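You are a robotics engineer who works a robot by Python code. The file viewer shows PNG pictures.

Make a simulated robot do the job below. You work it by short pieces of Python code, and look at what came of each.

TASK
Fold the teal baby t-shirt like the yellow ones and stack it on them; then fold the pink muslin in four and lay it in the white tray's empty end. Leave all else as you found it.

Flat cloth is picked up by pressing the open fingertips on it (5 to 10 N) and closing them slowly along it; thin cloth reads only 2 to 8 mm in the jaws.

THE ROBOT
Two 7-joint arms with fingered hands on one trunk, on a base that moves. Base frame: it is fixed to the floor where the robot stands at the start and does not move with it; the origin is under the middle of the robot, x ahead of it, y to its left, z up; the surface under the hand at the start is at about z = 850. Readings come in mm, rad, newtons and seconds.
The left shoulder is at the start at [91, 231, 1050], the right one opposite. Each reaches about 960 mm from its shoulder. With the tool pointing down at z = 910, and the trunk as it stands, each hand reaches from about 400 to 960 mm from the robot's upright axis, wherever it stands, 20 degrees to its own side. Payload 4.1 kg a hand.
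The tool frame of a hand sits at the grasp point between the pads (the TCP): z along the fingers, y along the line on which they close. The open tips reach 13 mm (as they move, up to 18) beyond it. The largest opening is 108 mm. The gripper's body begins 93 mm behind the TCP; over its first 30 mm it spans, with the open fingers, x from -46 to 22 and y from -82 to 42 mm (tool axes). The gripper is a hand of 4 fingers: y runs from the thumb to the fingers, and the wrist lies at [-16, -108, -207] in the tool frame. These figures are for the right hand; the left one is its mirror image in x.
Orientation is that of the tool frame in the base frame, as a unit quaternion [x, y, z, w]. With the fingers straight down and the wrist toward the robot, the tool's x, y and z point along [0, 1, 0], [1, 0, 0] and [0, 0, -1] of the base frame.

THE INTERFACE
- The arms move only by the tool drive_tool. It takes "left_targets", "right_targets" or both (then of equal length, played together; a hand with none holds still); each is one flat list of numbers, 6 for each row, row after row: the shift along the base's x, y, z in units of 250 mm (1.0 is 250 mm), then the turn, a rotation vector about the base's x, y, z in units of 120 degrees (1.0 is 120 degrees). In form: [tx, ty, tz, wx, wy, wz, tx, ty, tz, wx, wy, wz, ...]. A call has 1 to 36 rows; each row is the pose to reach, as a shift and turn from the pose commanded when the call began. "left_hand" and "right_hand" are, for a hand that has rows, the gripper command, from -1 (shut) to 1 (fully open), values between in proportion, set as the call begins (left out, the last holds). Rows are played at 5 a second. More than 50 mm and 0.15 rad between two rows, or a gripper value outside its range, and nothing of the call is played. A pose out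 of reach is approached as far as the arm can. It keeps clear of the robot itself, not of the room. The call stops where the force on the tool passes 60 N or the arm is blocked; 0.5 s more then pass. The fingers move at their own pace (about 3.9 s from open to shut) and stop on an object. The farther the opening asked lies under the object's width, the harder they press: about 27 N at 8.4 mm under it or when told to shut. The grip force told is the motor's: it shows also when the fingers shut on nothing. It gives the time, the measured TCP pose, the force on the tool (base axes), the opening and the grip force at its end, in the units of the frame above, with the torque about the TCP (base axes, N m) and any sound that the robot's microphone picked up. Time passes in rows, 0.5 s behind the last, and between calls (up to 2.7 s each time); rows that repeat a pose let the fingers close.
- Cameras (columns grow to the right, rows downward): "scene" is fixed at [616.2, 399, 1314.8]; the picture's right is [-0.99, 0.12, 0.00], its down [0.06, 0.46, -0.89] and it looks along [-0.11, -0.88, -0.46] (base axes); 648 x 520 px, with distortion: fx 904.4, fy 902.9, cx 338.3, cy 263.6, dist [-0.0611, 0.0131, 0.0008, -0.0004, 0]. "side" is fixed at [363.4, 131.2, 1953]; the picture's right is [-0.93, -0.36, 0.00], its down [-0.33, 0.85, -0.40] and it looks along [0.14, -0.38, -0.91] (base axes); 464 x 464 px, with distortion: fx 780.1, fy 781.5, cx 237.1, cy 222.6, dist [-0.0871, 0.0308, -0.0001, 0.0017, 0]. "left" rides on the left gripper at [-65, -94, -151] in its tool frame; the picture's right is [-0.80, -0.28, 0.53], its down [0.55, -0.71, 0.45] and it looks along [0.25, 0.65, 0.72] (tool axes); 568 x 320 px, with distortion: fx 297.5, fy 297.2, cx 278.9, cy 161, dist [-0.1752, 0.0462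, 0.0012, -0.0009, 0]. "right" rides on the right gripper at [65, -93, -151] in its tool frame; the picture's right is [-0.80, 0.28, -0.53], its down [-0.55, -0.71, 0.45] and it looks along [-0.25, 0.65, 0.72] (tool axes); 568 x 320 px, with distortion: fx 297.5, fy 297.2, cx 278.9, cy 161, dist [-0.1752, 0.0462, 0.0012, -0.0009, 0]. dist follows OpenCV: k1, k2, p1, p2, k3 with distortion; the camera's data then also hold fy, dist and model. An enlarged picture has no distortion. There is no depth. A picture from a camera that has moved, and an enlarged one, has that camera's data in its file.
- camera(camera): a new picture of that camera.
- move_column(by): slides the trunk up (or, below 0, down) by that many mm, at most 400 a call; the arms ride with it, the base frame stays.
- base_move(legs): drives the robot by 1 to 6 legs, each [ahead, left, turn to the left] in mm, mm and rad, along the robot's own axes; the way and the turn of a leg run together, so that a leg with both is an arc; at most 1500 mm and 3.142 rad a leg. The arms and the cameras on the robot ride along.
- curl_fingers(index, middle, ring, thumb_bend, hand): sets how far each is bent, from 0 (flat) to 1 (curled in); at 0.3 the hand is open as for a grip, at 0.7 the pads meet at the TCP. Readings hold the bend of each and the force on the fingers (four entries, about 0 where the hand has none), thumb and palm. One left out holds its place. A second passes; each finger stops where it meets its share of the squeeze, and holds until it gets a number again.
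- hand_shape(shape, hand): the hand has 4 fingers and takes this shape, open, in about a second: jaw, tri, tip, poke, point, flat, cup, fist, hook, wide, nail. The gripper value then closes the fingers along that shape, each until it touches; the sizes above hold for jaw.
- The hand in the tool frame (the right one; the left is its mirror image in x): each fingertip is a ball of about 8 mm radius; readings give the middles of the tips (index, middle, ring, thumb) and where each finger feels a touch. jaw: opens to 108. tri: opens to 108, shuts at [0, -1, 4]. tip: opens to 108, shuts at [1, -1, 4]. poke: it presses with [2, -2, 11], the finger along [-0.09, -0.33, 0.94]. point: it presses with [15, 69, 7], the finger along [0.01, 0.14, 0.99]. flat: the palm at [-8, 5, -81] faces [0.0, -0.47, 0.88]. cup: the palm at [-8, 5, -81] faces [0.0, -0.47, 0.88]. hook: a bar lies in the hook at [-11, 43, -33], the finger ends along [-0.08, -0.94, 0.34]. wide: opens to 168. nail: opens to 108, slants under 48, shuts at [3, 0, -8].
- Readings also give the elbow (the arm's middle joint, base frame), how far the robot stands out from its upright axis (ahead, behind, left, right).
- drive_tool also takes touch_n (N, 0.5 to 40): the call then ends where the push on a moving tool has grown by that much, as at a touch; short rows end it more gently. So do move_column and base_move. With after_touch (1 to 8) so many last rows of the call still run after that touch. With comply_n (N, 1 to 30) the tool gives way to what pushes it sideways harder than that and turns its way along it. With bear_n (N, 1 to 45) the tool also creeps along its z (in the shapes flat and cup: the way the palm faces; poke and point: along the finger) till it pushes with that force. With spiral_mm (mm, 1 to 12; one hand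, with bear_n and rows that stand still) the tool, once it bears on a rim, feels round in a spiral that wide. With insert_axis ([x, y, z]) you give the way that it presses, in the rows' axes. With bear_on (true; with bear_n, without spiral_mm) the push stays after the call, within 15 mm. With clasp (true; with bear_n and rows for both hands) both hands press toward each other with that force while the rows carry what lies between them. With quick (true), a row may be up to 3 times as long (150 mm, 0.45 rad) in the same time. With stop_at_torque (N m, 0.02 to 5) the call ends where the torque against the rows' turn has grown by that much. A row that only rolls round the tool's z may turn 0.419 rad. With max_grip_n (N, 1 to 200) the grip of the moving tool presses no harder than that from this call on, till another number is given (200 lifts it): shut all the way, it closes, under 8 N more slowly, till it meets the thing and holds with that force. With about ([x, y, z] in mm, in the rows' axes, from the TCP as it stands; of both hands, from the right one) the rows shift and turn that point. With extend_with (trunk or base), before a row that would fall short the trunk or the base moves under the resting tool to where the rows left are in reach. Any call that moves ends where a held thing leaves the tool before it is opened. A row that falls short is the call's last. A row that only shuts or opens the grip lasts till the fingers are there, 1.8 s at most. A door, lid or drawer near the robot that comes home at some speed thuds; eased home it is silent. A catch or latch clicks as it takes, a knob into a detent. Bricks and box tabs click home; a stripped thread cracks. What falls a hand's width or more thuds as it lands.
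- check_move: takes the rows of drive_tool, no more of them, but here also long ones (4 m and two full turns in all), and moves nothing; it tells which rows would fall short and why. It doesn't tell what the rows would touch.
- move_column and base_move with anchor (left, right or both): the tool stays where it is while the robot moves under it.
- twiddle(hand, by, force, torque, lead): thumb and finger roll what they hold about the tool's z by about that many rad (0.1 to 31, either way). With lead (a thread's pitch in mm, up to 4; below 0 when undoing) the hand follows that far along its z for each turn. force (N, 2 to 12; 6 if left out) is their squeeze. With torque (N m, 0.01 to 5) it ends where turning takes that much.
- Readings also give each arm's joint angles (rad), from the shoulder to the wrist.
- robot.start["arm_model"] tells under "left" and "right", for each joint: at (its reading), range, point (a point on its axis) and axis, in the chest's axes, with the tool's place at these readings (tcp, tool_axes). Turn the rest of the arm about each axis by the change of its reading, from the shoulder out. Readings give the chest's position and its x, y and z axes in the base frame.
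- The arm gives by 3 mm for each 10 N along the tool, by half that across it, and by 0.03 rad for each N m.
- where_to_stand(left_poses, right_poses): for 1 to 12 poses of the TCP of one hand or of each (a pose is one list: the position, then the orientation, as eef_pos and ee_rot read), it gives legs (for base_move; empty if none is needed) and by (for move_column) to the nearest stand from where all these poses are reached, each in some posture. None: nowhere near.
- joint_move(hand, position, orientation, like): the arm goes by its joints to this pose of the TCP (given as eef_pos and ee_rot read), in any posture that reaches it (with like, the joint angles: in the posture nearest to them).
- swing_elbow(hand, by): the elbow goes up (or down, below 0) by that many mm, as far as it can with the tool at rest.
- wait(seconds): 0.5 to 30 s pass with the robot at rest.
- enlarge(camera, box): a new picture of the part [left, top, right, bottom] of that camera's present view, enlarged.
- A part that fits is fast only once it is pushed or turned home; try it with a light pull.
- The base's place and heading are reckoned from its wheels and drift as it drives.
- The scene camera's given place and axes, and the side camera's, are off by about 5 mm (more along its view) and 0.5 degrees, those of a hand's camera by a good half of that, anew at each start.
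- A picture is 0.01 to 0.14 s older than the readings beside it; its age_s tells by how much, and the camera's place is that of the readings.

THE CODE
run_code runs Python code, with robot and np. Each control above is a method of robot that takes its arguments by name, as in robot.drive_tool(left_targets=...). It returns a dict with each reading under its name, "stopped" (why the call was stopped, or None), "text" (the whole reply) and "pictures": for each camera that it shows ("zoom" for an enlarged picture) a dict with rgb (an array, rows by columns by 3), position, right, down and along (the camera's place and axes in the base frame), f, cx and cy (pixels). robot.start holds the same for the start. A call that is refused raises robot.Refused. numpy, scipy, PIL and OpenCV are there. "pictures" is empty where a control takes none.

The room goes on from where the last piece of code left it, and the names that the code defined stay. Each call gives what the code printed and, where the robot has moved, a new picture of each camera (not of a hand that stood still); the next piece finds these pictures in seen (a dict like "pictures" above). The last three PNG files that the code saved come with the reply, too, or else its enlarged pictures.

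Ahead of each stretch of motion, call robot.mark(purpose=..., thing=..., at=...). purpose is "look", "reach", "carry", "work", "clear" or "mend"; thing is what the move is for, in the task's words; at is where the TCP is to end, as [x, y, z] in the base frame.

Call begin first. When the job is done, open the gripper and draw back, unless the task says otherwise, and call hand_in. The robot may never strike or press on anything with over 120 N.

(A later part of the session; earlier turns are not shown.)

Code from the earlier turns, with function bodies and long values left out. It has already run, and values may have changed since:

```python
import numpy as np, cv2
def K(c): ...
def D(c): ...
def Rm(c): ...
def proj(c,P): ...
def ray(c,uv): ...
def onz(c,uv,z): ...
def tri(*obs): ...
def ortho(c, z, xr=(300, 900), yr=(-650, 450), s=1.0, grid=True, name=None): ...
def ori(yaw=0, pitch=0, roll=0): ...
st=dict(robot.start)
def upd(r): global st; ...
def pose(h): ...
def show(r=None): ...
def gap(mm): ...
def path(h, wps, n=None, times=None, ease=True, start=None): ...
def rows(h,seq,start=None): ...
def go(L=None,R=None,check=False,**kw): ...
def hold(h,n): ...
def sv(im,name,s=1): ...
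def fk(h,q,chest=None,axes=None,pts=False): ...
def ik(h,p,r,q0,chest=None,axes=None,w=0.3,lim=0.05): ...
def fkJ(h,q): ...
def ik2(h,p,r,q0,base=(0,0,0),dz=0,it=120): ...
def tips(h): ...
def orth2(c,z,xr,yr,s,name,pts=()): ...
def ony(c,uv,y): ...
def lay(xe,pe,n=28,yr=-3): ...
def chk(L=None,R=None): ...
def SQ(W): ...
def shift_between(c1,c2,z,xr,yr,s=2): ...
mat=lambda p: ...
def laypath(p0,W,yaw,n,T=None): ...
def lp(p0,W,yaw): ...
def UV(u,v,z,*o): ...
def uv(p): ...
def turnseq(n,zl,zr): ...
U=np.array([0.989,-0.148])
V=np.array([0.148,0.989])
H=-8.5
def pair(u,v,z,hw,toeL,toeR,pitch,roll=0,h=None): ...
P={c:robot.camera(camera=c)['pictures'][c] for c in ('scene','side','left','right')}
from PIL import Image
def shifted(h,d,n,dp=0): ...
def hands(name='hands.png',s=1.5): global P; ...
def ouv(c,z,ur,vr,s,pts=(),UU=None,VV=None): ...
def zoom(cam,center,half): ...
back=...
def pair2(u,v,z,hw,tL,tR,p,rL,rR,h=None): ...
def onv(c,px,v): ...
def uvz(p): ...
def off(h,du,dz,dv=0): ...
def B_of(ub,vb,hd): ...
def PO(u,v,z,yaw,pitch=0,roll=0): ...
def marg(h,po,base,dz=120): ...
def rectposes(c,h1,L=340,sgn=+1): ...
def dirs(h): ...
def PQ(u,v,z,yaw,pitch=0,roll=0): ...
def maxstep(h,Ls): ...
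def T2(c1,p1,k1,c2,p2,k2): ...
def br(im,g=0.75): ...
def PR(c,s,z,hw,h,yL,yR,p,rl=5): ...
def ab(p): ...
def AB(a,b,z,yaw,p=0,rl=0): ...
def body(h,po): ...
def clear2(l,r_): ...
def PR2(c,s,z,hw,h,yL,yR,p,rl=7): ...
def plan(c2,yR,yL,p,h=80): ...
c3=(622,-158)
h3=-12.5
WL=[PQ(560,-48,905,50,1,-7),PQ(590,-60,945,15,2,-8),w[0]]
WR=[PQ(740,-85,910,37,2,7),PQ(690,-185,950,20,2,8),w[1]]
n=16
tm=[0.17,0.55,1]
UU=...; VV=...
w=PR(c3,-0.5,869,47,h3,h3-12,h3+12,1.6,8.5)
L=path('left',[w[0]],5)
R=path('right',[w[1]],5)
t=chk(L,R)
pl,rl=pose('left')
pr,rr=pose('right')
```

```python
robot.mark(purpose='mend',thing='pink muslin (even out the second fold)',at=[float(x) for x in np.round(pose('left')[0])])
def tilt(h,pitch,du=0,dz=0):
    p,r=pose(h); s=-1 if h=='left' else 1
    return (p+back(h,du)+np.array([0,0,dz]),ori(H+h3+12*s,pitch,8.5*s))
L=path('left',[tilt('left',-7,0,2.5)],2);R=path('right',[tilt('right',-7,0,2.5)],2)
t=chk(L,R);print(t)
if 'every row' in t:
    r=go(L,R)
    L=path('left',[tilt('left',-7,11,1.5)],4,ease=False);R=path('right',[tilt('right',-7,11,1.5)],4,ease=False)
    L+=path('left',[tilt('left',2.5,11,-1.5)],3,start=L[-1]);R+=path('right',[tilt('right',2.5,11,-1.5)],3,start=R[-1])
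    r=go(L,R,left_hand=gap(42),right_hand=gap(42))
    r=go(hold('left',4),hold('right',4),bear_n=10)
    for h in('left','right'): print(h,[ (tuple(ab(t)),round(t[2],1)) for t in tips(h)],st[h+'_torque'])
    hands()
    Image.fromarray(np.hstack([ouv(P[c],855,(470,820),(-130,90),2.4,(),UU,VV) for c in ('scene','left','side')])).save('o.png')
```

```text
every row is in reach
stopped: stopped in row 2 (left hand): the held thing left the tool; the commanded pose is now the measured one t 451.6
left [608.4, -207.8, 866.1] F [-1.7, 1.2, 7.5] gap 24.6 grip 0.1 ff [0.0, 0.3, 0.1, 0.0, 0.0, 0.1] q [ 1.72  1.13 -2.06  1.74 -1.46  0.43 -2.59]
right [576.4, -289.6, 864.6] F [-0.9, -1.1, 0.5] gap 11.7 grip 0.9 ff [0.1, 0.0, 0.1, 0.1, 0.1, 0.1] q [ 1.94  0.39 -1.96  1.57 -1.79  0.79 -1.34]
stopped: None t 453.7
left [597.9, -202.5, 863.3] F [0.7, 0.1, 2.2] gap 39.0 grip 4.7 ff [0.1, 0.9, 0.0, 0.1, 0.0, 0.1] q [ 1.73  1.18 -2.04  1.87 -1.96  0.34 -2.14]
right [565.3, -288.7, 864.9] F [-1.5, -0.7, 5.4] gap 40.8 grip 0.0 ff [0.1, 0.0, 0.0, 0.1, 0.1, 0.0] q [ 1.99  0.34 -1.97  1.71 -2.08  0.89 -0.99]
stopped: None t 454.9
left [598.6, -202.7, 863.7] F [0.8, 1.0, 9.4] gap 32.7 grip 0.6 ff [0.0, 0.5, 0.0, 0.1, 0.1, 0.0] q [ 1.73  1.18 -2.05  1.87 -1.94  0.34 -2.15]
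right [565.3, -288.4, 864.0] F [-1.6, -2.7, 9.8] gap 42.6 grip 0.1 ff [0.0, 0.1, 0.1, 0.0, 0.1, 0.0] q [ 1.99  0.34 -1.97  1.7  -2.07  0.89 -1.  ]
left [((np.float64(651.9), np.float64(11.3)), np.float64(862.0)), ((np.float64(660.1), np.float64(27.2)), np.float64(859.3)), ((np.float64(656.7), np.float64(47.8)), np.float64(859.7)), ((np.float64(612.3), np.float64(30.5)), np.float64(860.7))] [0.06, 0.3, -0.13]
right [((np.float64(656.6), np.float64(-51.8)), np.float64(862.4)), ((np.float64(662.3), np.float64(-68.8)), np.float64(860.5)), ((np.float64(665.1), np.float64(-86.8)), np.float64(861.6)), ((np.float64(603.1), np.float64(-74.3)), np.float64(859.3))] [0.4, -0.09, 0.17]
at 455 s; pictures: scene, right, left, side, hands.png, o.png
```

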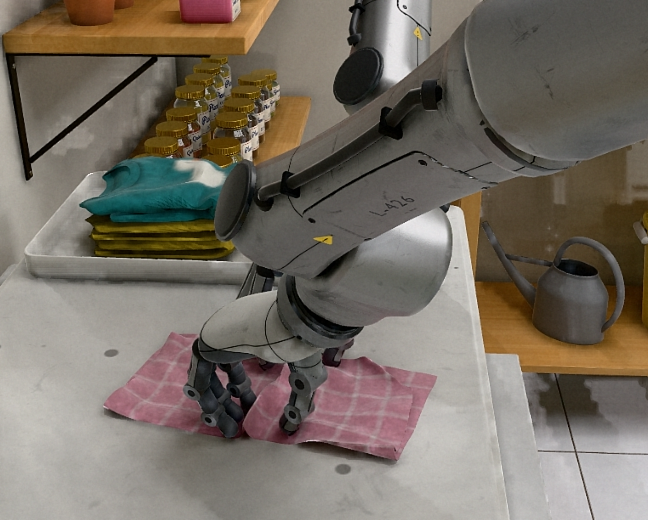

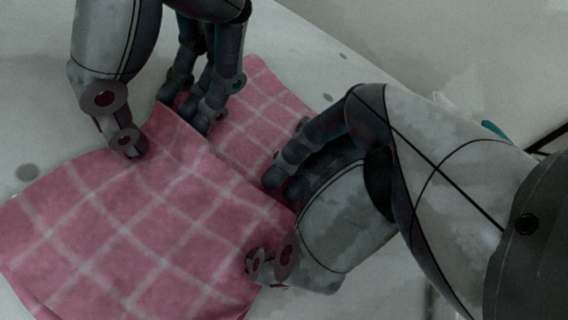

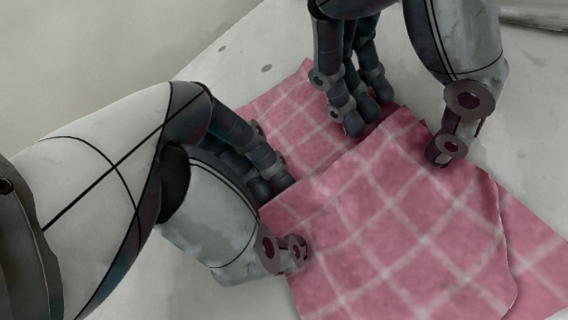

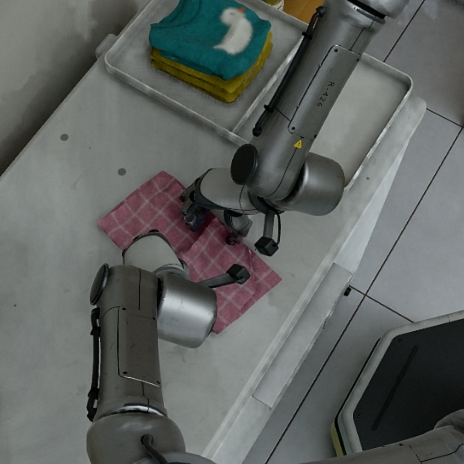

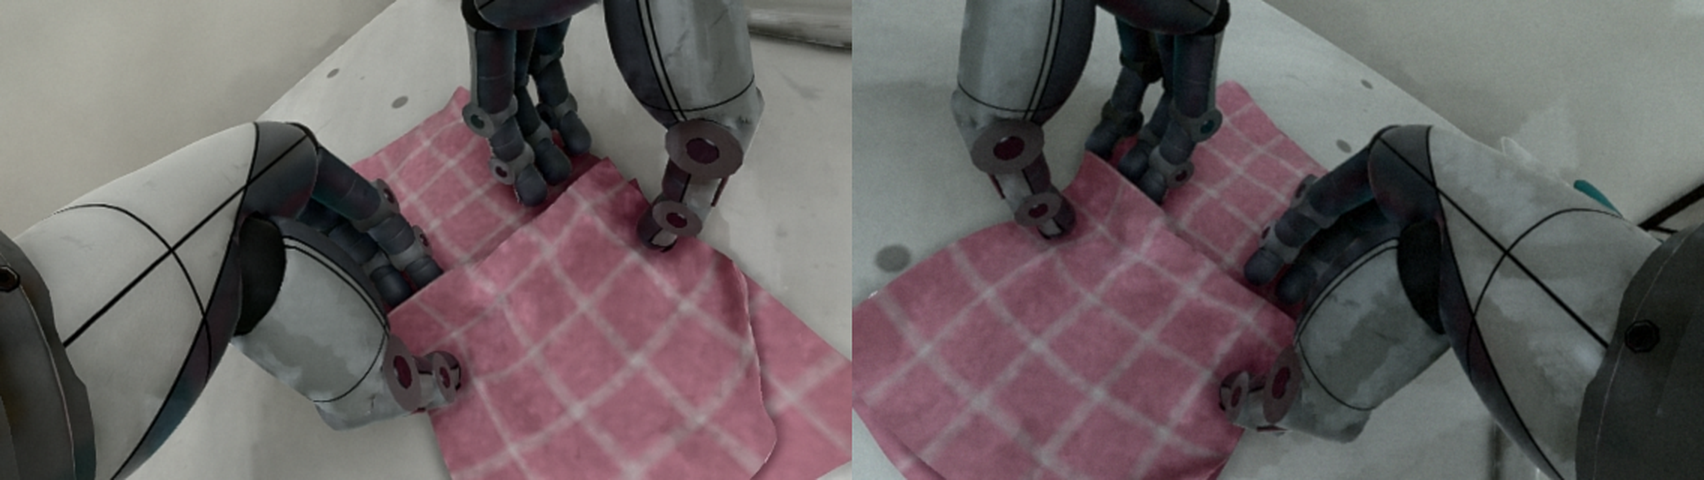

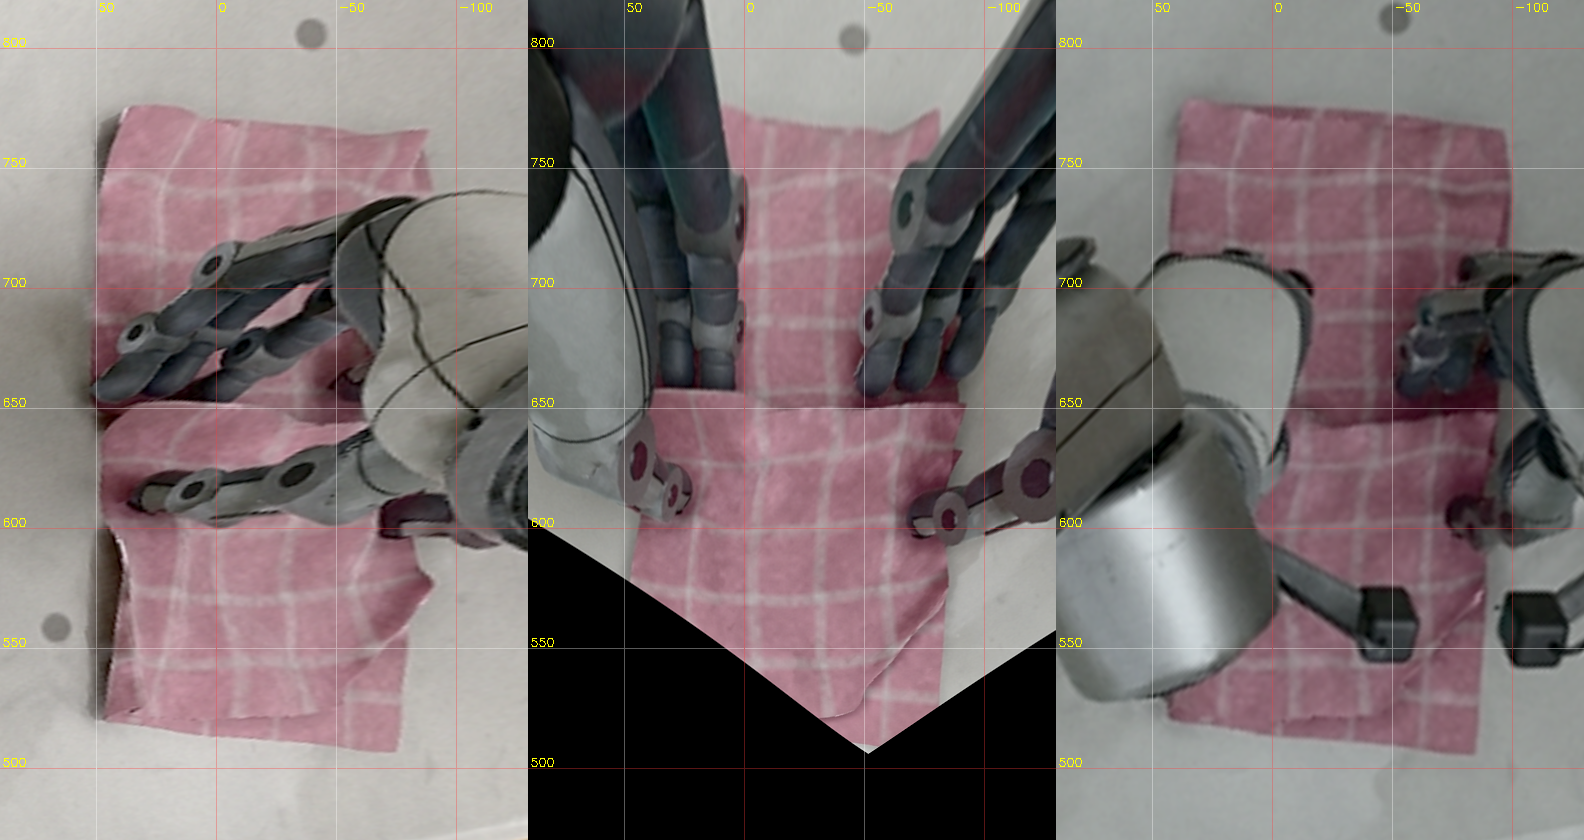

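```python
Rh=hold('right',6)
L=path('left',[tilt('left',1.2,-2,7),tilt('left',1.2,-8,7),tilt('left',1.2,-8.5,2)],6,times=[0.3,0.7,1],ease=False)
r=go(L,left_hand=gap(44))
r=go(hold('left',4),hold('right',4),bear_n=10)
for h in('left','right'): print(h,[ (tuple(ab(t)),round(t[2],1)) for t in tips(h)],st[h+'_torque'])
hands()
Image.fromarray(np.hstack([ouv(P[c],855,(470,820),(-130,90),2.4,(),UU,VV) for c in ('scene','left','side')])).save('o.png')
```

```text
stopped: None t 456.6
left [604.8, -206.5, 864.4] F [-0.1, 0.2, 6.7] gap 42.9 grip 0.1 ff [0.0, 0.0, 0.0, 0.0, 0.0, 0.1] q [ 1.75  1.15 -2.09  1.83 -1.84  0.3  -2.23]
right [565.4, -288.2, 864.7] F [-1.1, -2.9, 10.7] gap 40.2 grip 0.0 ff [0.0, 0.1, 0.1, 0.0, 0.1, 0.0] q [ 1.99  0.34 -1.97  1.7  -2.06  0.89 -1.01]
stopped: None t 457.9
left [605.0, -206.9, 864.5] F [-0.7, 1.9, 8.9] gap 43.5 grip 0.0 ff [0.0, 0.0, 0.0, 0.0, 0.0, 0.0] q [ 1.75  1.15 -2.09  1.83 -1.84  0.31 -2.22]
right [565.5, -288.2, 864.4] F [-0.6, -2.8, 9.9] gap 42.0 grip 0.1 ff [0.1, 0.0, 0.1, 0.0, 0.0, 0.0] q [ 1.99  0.34 -1.97  1.7  -2.07  0.89 -1.01]
left [((np.float64(665.4), np.float64(8.6)), np.float64(862.2)), ((np.float64(669.4), np.float64(26.4)), np.float64(860.5)), ((np.float64(674.1), np.float64(44.7)), np.float64(861.5)), ((np.float64(609.1), np.float64(32.6)), np.float64(860.4))] [0.08, 0.06, 0.09]
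right [((np.float64(656.8), np.float64(-51.6)), np.float64(862.8)), ((np.float64(662.4), np.float64(-68.5)), np.float64(860.9)), ((np.float64(665.2), np.float64(-86.5)), np.float64(862.0)), ((np.float64(603.2), np.float64(-74.1)), np.float64(859.7))] [0.42, -0.01, 0.19]
at 458 s; pictures: scene, left, side, hands.png, o.png
```

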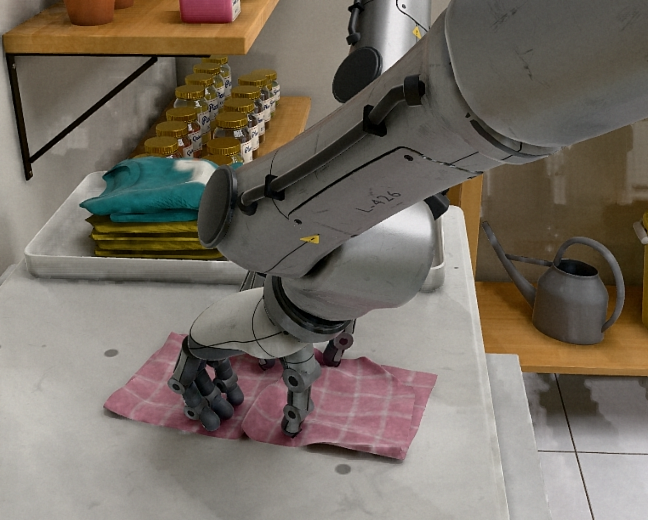

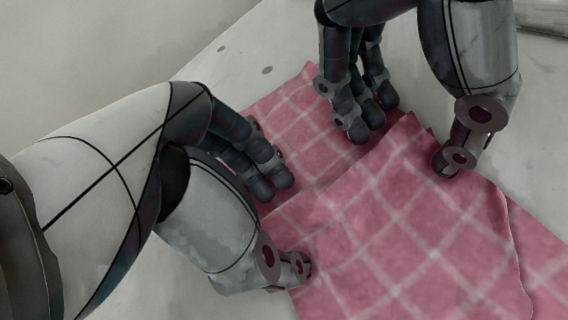

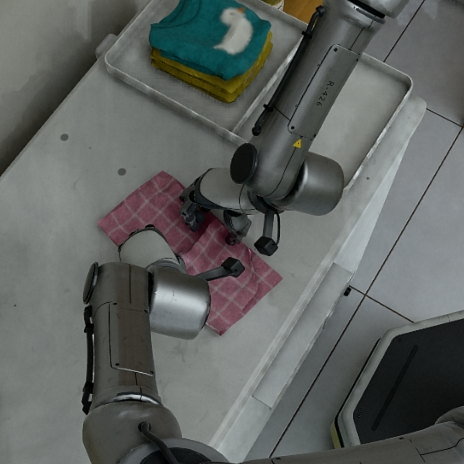

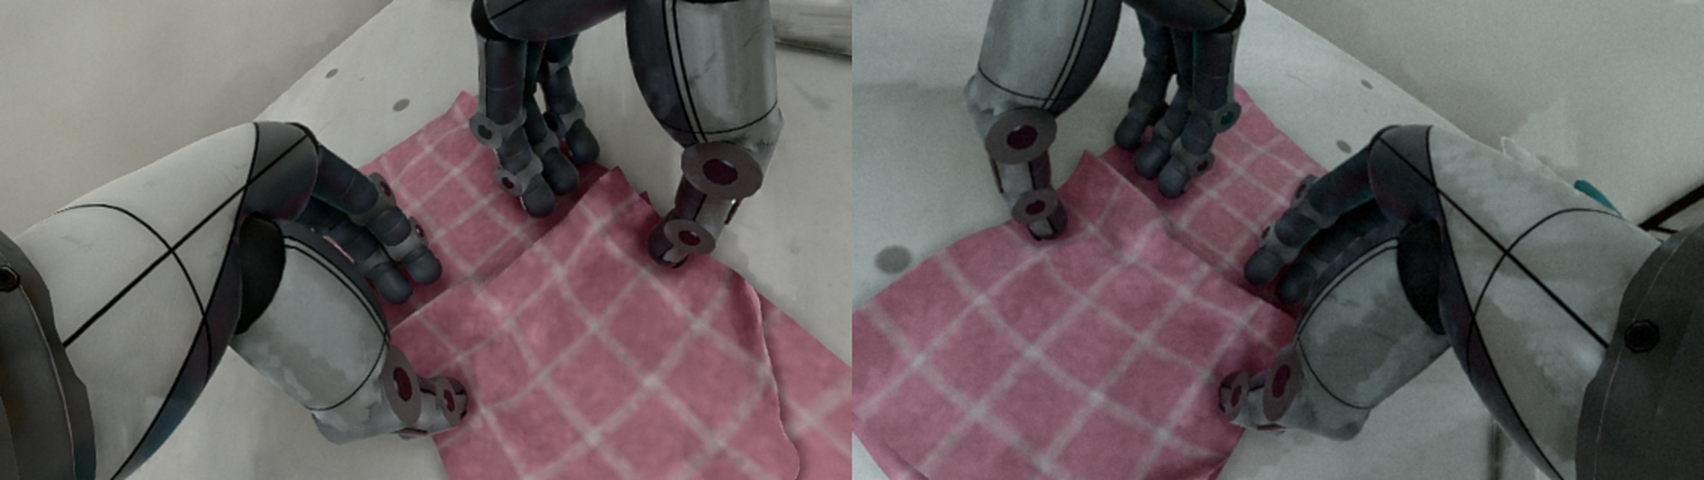

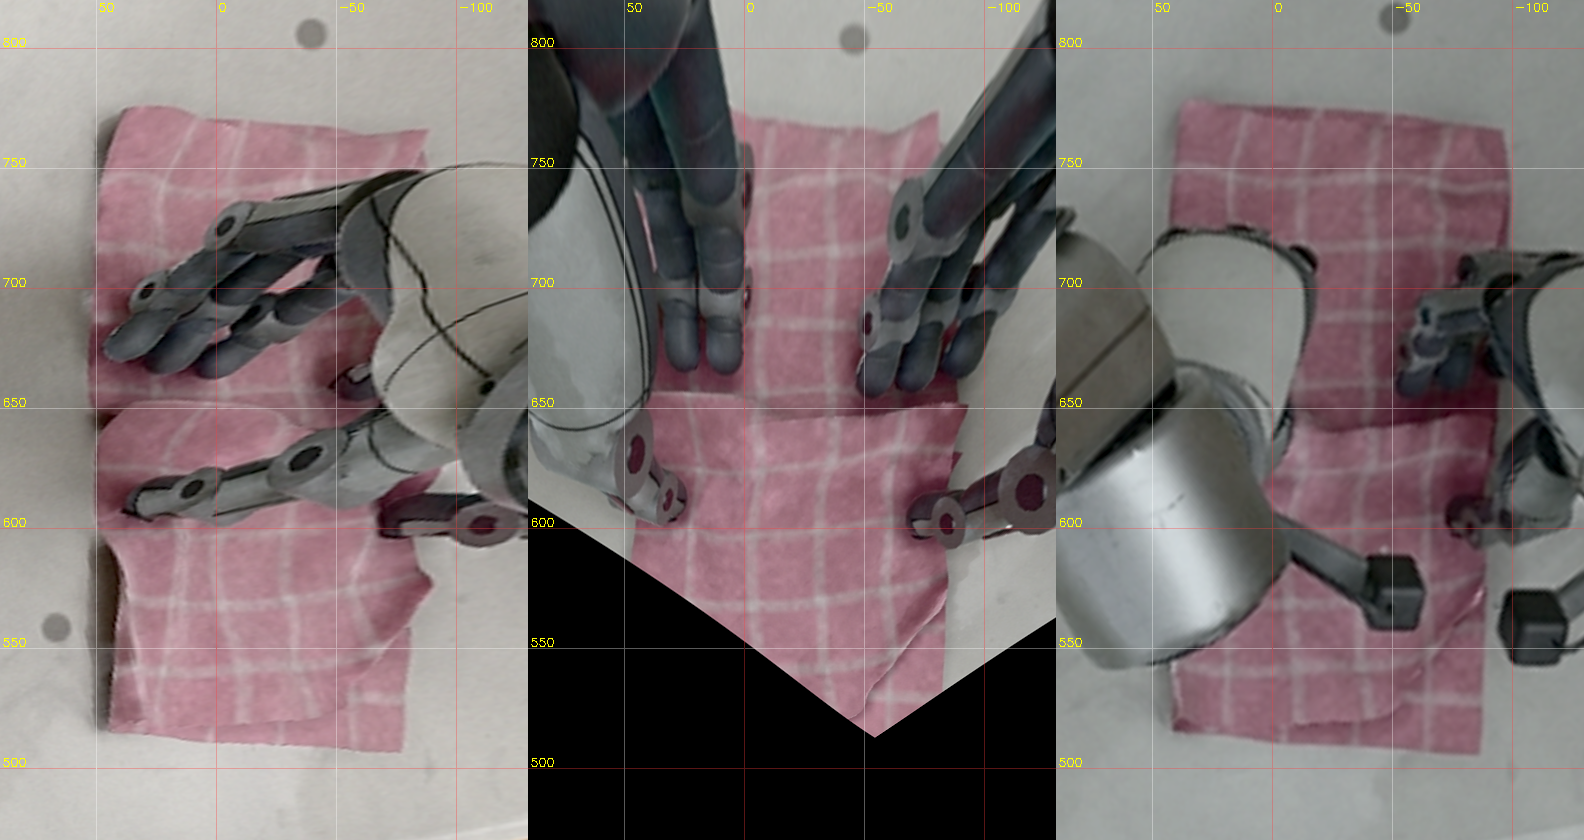

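```python
import inspect
print(pose('left'), pose('right'))
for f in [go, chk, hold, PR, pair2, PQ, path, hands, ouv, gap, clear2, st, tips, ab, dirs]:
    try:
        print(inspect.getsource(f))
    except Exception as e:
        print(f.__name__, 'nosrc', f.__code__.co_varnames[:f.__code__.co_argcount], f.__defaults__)
hands()
```

```text
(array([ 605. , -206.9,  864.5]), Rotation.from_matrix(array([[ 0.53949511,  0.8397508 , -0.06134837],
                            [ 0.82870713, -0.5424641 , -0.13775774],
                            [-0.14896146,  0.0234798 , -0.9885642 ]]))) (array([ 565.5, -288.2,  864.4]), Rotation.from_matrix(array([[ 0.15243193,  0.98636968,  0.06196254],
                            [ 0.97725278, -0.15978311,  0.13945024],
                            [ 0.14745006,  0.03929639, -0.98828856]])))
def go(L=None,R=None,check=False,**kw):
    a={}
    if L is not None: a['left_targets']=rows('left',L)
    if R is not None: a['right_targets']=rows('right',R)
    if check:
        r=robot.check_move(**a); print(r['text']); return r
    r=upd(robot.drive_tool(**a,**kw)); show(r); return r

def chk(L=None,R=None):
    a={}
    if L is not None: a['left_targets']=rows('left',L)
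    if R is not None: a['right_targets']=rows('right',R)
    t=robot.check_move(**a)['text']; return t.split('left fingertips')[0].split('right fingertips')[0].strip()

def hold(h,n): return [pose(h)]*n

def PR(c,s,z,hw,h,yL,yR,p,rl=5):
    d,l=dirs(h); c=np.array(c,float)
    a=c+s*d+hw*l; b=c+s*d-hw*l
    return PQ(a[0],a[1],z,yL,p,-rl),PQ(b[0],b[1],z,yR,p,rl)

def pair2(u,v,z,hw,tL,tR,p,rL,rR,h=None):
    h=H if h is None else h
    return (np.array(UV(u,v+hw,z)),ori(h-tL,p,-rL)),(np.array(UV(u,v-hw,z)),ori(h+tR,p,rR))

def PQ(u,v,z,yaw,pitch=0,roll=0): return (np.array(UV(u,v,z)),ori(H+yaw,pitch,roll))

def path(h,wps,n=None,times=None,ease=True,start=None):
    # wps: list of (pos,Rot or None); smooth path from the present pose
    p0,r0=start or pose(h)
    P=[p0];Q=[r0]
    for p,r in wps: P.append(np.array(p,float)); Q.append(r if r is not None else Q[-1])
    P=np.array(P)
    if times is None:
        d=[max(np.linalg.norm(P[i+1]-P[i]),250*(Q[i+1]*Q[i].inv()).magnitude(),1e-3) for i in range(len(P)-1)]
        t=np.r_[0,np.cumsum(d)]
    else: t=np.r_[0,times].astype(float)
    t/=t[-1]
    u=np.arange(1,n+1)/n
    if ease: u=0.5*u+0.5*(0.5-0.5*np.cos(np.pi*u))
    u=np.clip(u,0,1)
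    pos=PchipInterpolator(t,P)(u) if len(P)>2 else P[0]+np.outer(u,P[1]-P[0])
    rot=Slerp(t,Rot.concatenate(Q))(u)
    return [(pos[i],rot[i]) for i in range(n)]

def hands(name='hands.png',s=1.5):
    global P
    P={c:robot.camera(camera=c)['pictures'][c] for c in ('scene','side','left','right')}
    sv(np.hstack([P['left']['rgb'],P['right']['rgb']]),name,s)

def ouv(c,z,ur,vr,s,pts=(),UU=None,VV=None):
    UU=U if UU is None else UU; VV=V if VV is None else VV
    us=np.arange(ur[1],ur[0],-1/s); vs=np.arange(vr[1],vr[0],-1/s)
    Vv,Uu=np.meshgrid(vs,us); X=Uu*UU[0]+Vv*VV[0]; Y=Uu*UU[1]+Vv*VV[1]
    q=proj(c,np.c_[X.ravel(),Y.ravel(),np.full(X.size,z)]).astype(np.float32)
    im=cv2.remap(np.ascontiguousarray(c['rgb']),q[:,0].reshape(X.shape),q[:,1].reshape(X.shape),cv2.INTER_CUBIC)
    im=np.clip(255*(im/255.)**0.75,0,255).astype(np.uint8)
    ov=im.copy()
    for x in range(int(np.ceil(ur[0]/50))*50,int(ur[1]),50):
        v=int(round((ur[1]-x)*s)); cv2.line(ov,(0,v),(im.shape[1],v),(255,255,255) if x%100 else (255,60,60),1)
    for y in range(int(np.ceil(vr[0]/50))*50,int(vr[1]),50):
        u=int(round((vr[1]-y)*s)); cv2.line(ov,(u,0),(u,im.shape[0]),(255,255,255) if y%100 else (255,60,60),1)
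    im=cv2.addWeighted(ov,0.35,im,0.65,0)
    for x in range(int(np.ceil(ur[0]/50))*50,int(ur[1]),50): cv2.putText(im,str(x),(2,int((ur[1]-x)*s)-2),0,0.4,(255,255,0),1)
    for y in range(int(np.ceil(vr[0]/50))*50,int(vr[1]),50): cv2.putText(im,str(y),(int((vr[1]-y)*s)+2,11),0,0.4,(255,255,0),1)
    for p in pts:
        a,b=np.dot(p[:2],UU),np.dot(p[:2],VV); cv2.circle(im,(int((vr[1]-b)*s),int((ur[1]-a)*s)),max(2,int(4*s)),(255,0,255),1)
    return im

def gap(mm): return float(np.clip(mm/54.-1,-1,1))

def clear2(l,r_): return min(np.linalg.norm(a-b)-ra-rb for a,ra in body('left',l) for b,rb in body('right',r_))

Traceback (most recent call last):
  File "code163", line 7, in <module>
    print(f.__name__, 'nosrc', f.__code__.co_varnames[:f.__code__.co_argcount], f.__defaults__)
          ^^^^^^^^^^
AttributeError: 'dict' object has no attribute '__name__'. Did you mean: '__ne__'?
at 458 s; pictures: none, as the robot has not moved
```

```python
hands()
sv(P['scene']['rgb'],'sc.png',1.5)
sv(P['side']['rgb'],'sd.png',2)
```

```text
at 458 s; pictures: hands.png, sc.png, sd.png
```

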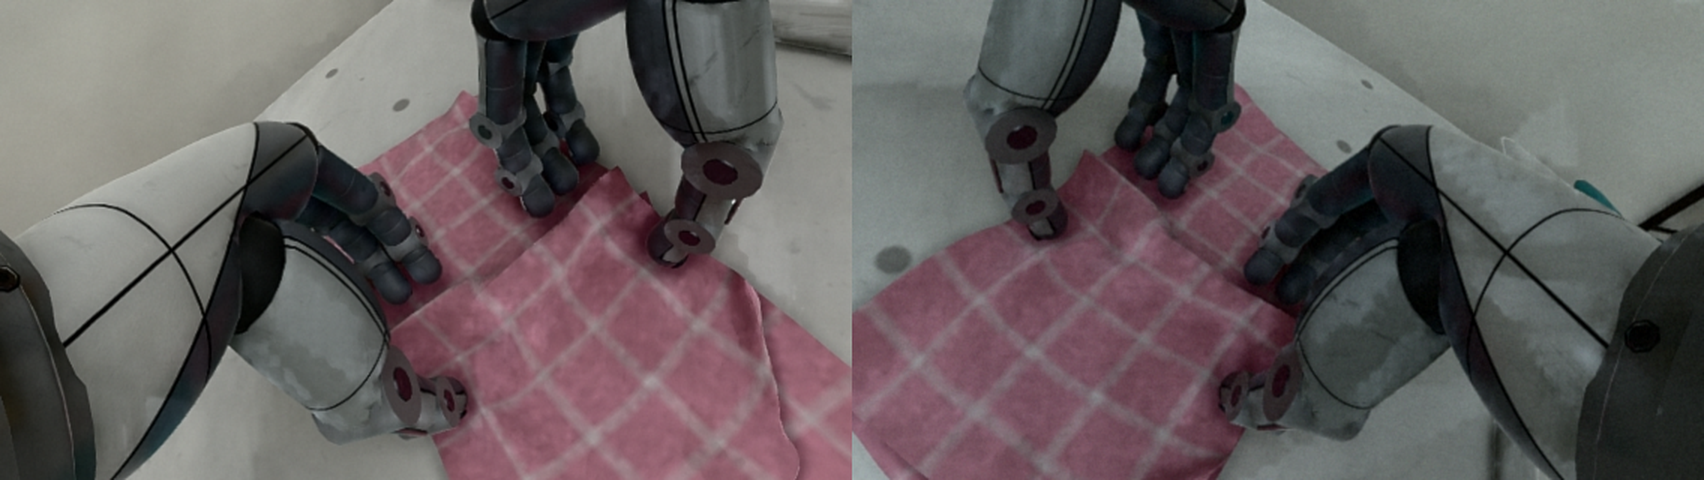

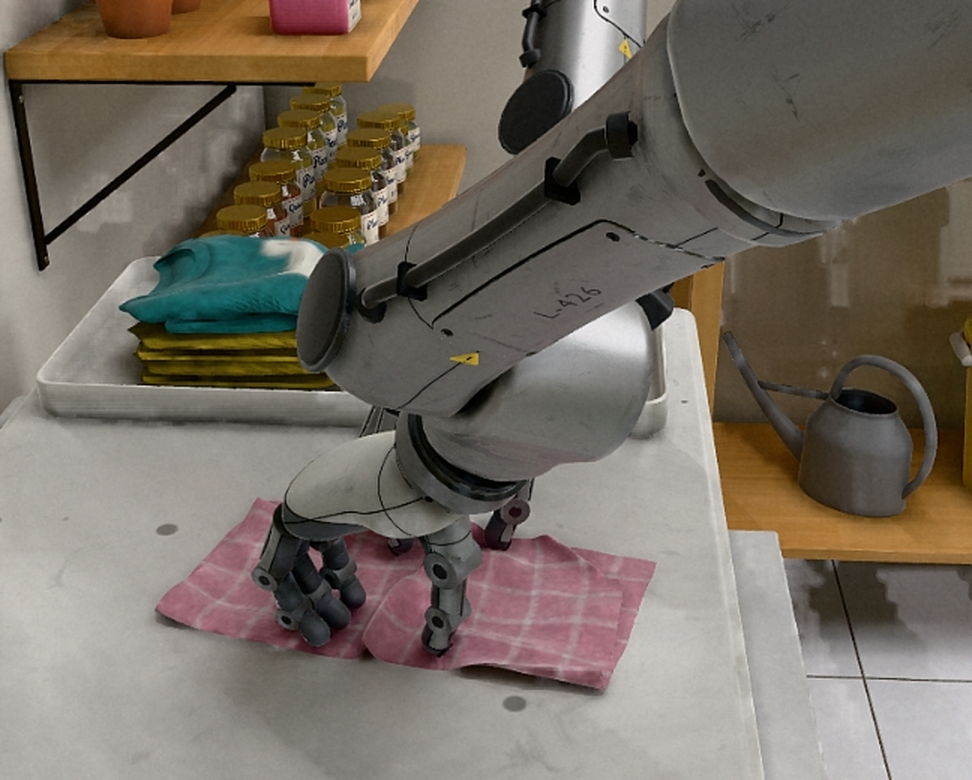

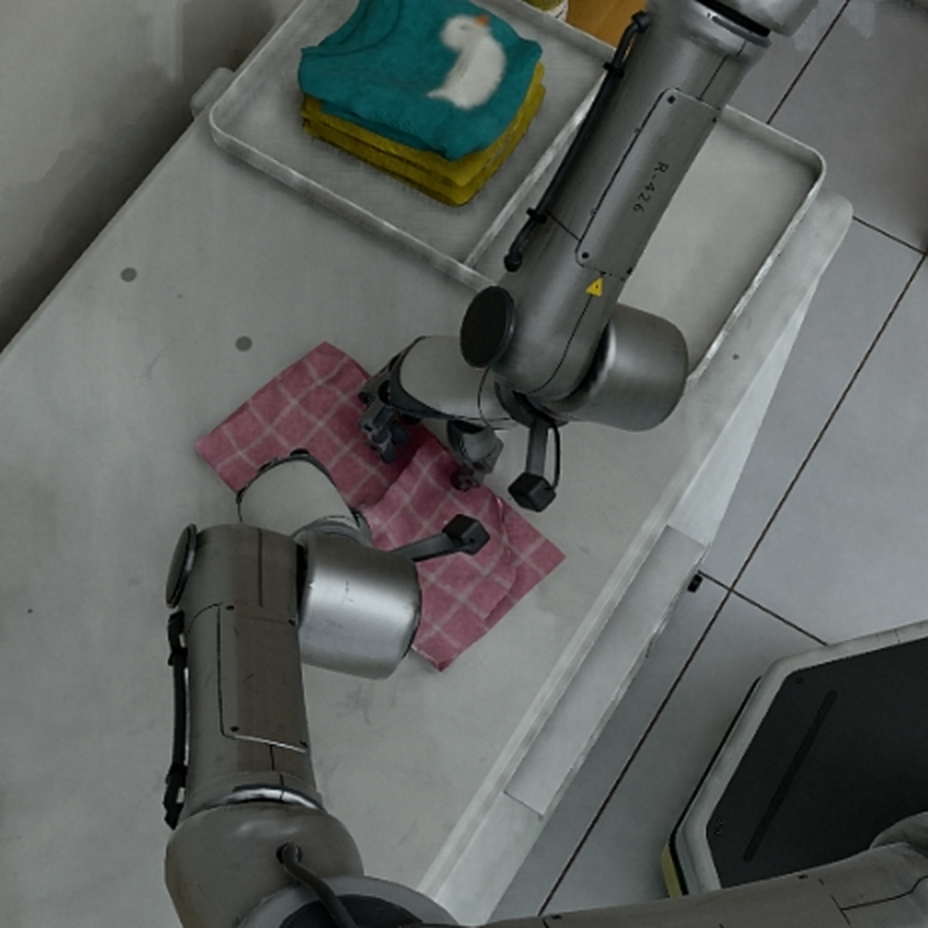

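```python
robot.mark(purpose='reach',thing='pink muslin (pinch along its middle line for the second fold)',at=[float(x) for x in pose('left')[0]])
go(hold('left',4),hold('right',4),left_hand=gap(24),right_hand=gap(24),bear_n=10,max_grip_n=14)
print([ab(t) for t in tips('left')],[ab(t) for t in tips('right')])
go(hold('left',6),hold('right',6),left_hand=-1,right_hand=-1,bear_n=7.5,max_grip_n=14)
print([ab(t) for t in tips('left')],[ab(t) for t in tips('right')])
print(np.round(tips('left'),1),np.round(tips('right'),1))
hands()
```

```text
stopped: None t 460.8
left [606.5, -209.1, 863.0] F [1.0, -0.2, 11.3] gap 15.6 grip 0.3 ff [0.0, 0.1, 2.2, 0.1, 0.0, 0.1] q [ 1.74  1.15 -2.08  1.83 -1.86  0.31 -2.21]
right [566.9, -287.4, 862.5] F [0.7, -1.0, 9.4] gap 16.2 grip 1.0 ff [0.1, 0.1, 0.0, 0.0, 0.0, 0.0] q [ 1.99  0.33 -1.97  1.7  -2.08  0.9  -0.99]
[array([652.6,  10. ]), array([656.5,  29.1]), array([656.7,  47.8]), array([627.6,  24.8])] [array([642.4, -52.9]), array([647.3, -71.1]), array([645.7, -88.8]), array([618.3, -66.9])]
stopped: None t 462.7
left [606.3, -208.9, 863.2] F [-0.6, -1.6, 10.2] gap 6.3 grip 13.9 ff [0.0, 1.2, 0.6, 0.0, 0.1, 0.0] q [ 1.74  1.15 -2.08  1.83 -1.86  0.31 -2.21]
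right [566.8, -286.9, 863.3] F [0.4, -1.4, 9.0] gap 6.3 grip 14.0 ff [0.0, 0.0, 0.1, 0.1, 0.0, 0.0] q [ 1.99  0.33 -1.97  1.7  -2.09  0.9  -0.99]
[array([647.3,  13.7]), array([650.7,  29.9]), array([651.5,  47. ]), array([634.5,  22.3])] [array([637.1, -54.9]), array([642.7, -71.9]), array([641.1, -89.7]), array([622.2, -65.3])]
[[ 609.2 -219.3  861. ]
 [ 618.1 -205.4  859.4]
 [ 625.1 -189.8  859. ]
 [ 600.3 -206.7  861.7]] [[ 575.  -279.7  862.1]
 [ 574.2 -297.6  859.6]
 [ 566.3 -313.6  859. ]
 [ 557.5 -284.   862.5]]
at 463 s; pictures: scene, right, left, side, hands.png
```

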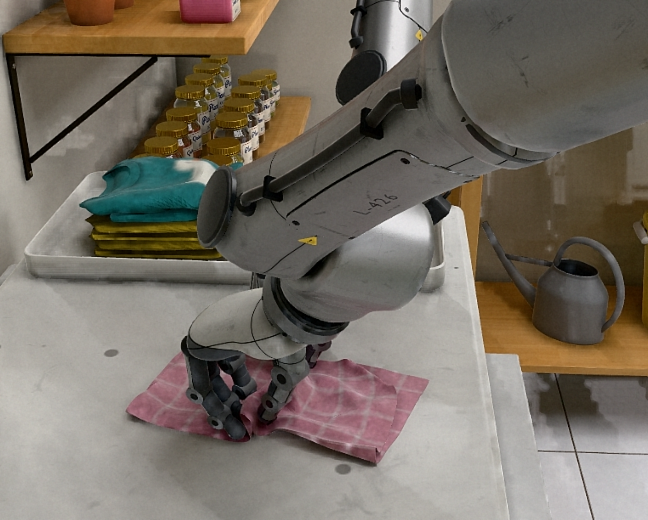

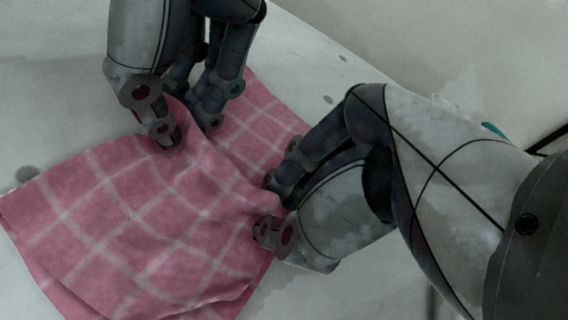

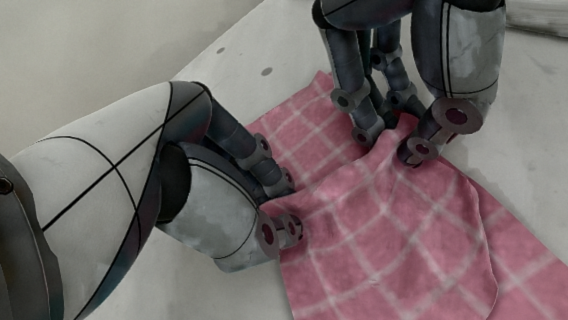

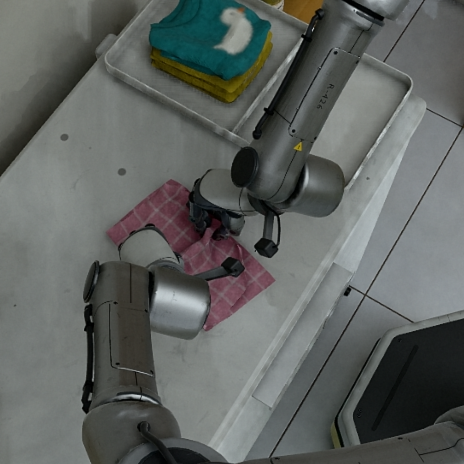

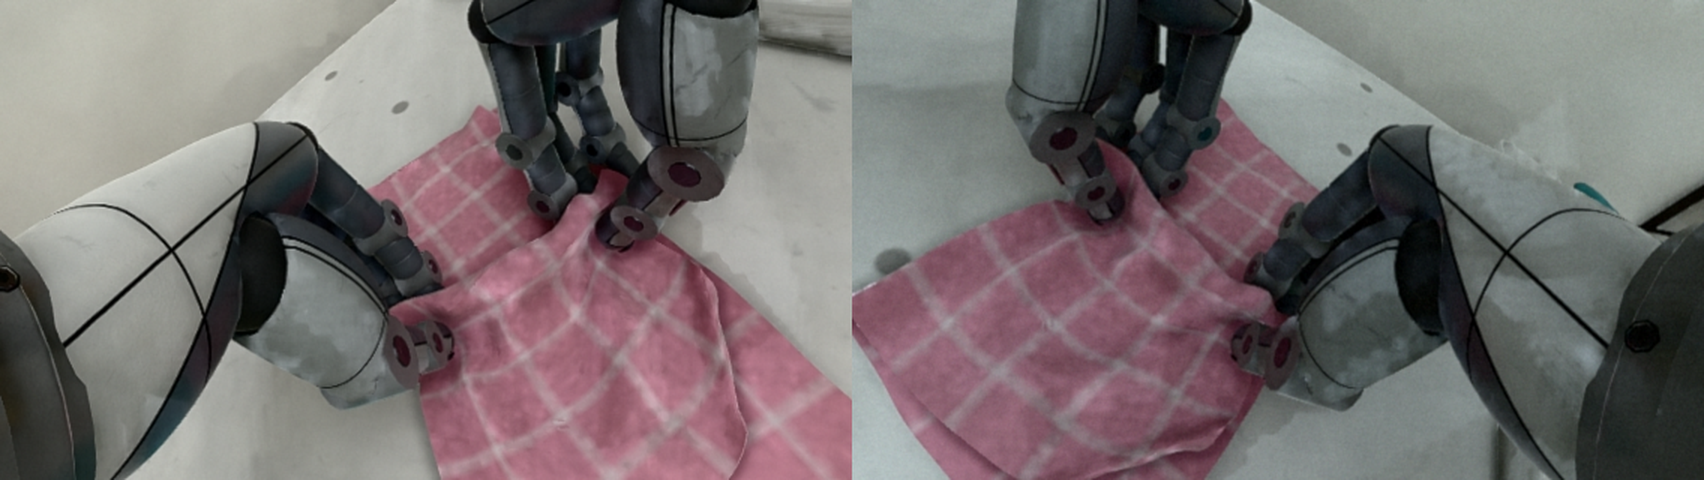

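```python
pl,rl=pose('left'); pr,rr=pose('right')
L=path('left',[(np.r_[pl[:2],1012],rl)],10); R=path('right',[(np.r_[pr[:2],1012],rr)],10)
print(chk(L,R))
robot.mark(purpose='work',thing='pink muslin (second fold: lift by its middle line)',at=[float(x) for x in L[-1][0]])
go(L,R)
hands()
sv(zoom('scene',[585,-250,950],110)['rgb'],'z1.png',1)
```

```text
every row is in reach
stopped: None t 465.3
left [605.3, -207.2, 1007.3] F [-1.7, -2.5, 0.4] gap 0.9 grip 13.0 ff [0.0, 0.1, 0.1, 0.1, 0.0, 0.0] q [ 1.96  1.31 -2.04  1.86 -1.35  0.51 -2.65]
right [565.2, -286.9, 1007.9] F [0.4, 1.4, -3.2] gap 0.0 grip 14.1 ff [0.0, 0.0, 0.1, 0.0, 0.1, 0.1] q [ 2.19  0.51 -1.88  1.73 -1.76  0.91 -1.29]
at 467 s; pictures: scene, right, left, side, hands.png, z1.png
```

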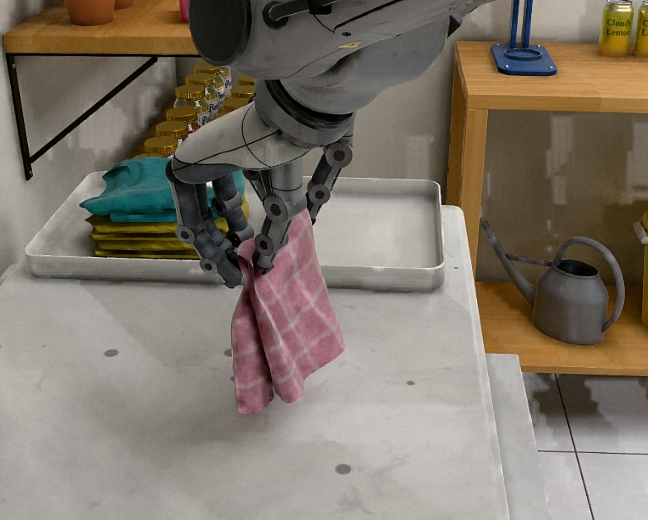

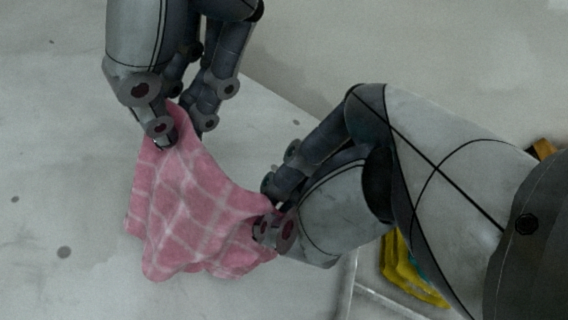

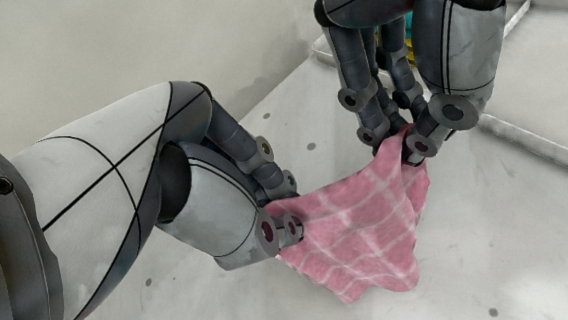

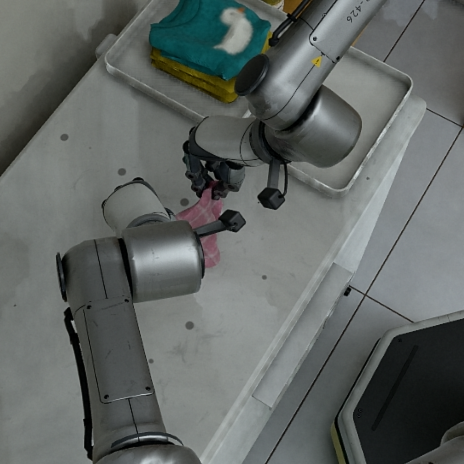

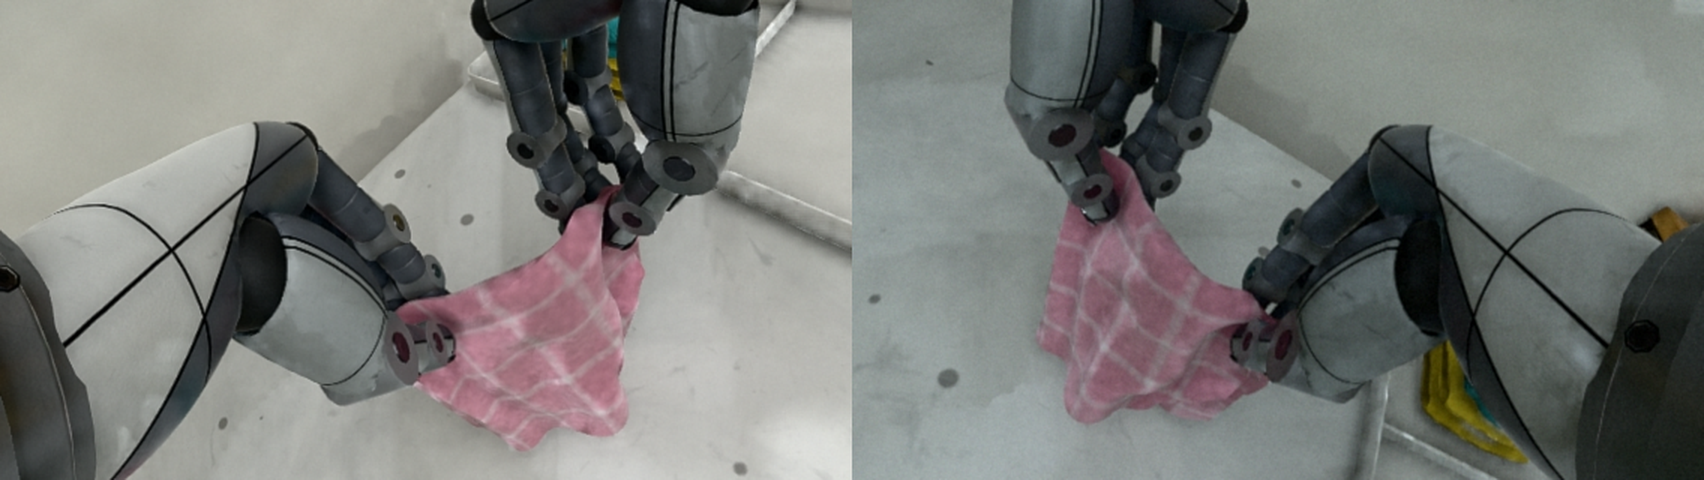

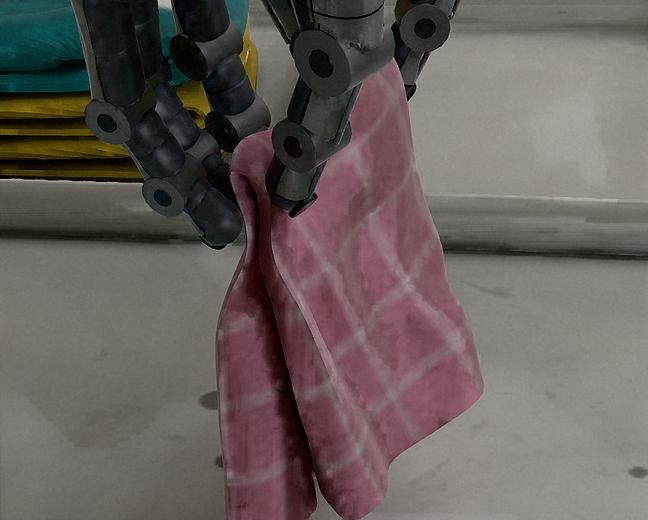

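```python
print(uvz(pose('left')[0]),uvz(pose('right')[0]))
print([uvz(t) for t in tips('left')],[uvz(t) for t in tips('right')])
for px in [(243,413),(290,402),(344,347),(305,210),(248,240)]:
    print(px,[onv(P['scene'],px,v) for v in (-95,-115,-215,-230)])
a=ouv(P['side'],872,(400,920),(-660,-320),2.2); b=ouv(P['scene'],872,(400,920),(-660,-320),2.2)
sv(np.hstack([a,b]),'o.png',1)
sv(br(P['scene']['rgb'][140:440,180:480],0.8),'sc.png',3)
```

```text
[ 629.3 -115.3 1007.3] [ 601.4 -200.1 1007.9]
[array([ 631.4, -127.2, 1003.7]), array([ 640.4, -110.1, 1001.5]), array([ 642.4,  -91.7, 1003.1]), array([ 621.8, -113.2, 1005.1])] [array([ 607.8, -191.4, 1004.4]), array([ 607.3, -209.4, 1003.5]), array([ 602.1, -226.5, 1004.1]), array([ 593.3, -199. , 1005.1])]
(243, 413) [array([640. , -95. , 877.1]), array([ 643.1, -115. ,  862. ]), array([ 658.5, -215. ,  786.7]), array([ 660.9, -230. ,  775.4])]
(290, 402) [array([602.2, -95. , 888.6]), array([ 604. , -115. ,  873.9]), array([ 612.9, -215. ,  800.5]), array([ 614.3, -230. ,  789.5])]
(344, 347) [array([559.8, -95. , 940.8]), array([ 560.1, -115. ,  927.9]), array([ 561.7, -215. ,  863.5]), array([ 561.9, -230. ,  853.9])]
(305, 210) [array([ 587.5,  -95. , 1054.7]), array([ 588.8, -115. , 1045.7]), array([ 595.2, -215. , 1000.9]), array([ 596.2, -230. ,  994.2])]
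(248, 240) [array([ 628.8,  -95. , 1030.7]), array([ 631.5, -115. , 1020.9]), array([ 645.1, -215. ,  972. ]), array([ 647.1, -230. ,  964.7])]
at 467 s; pictures: o.png, sc.png
```

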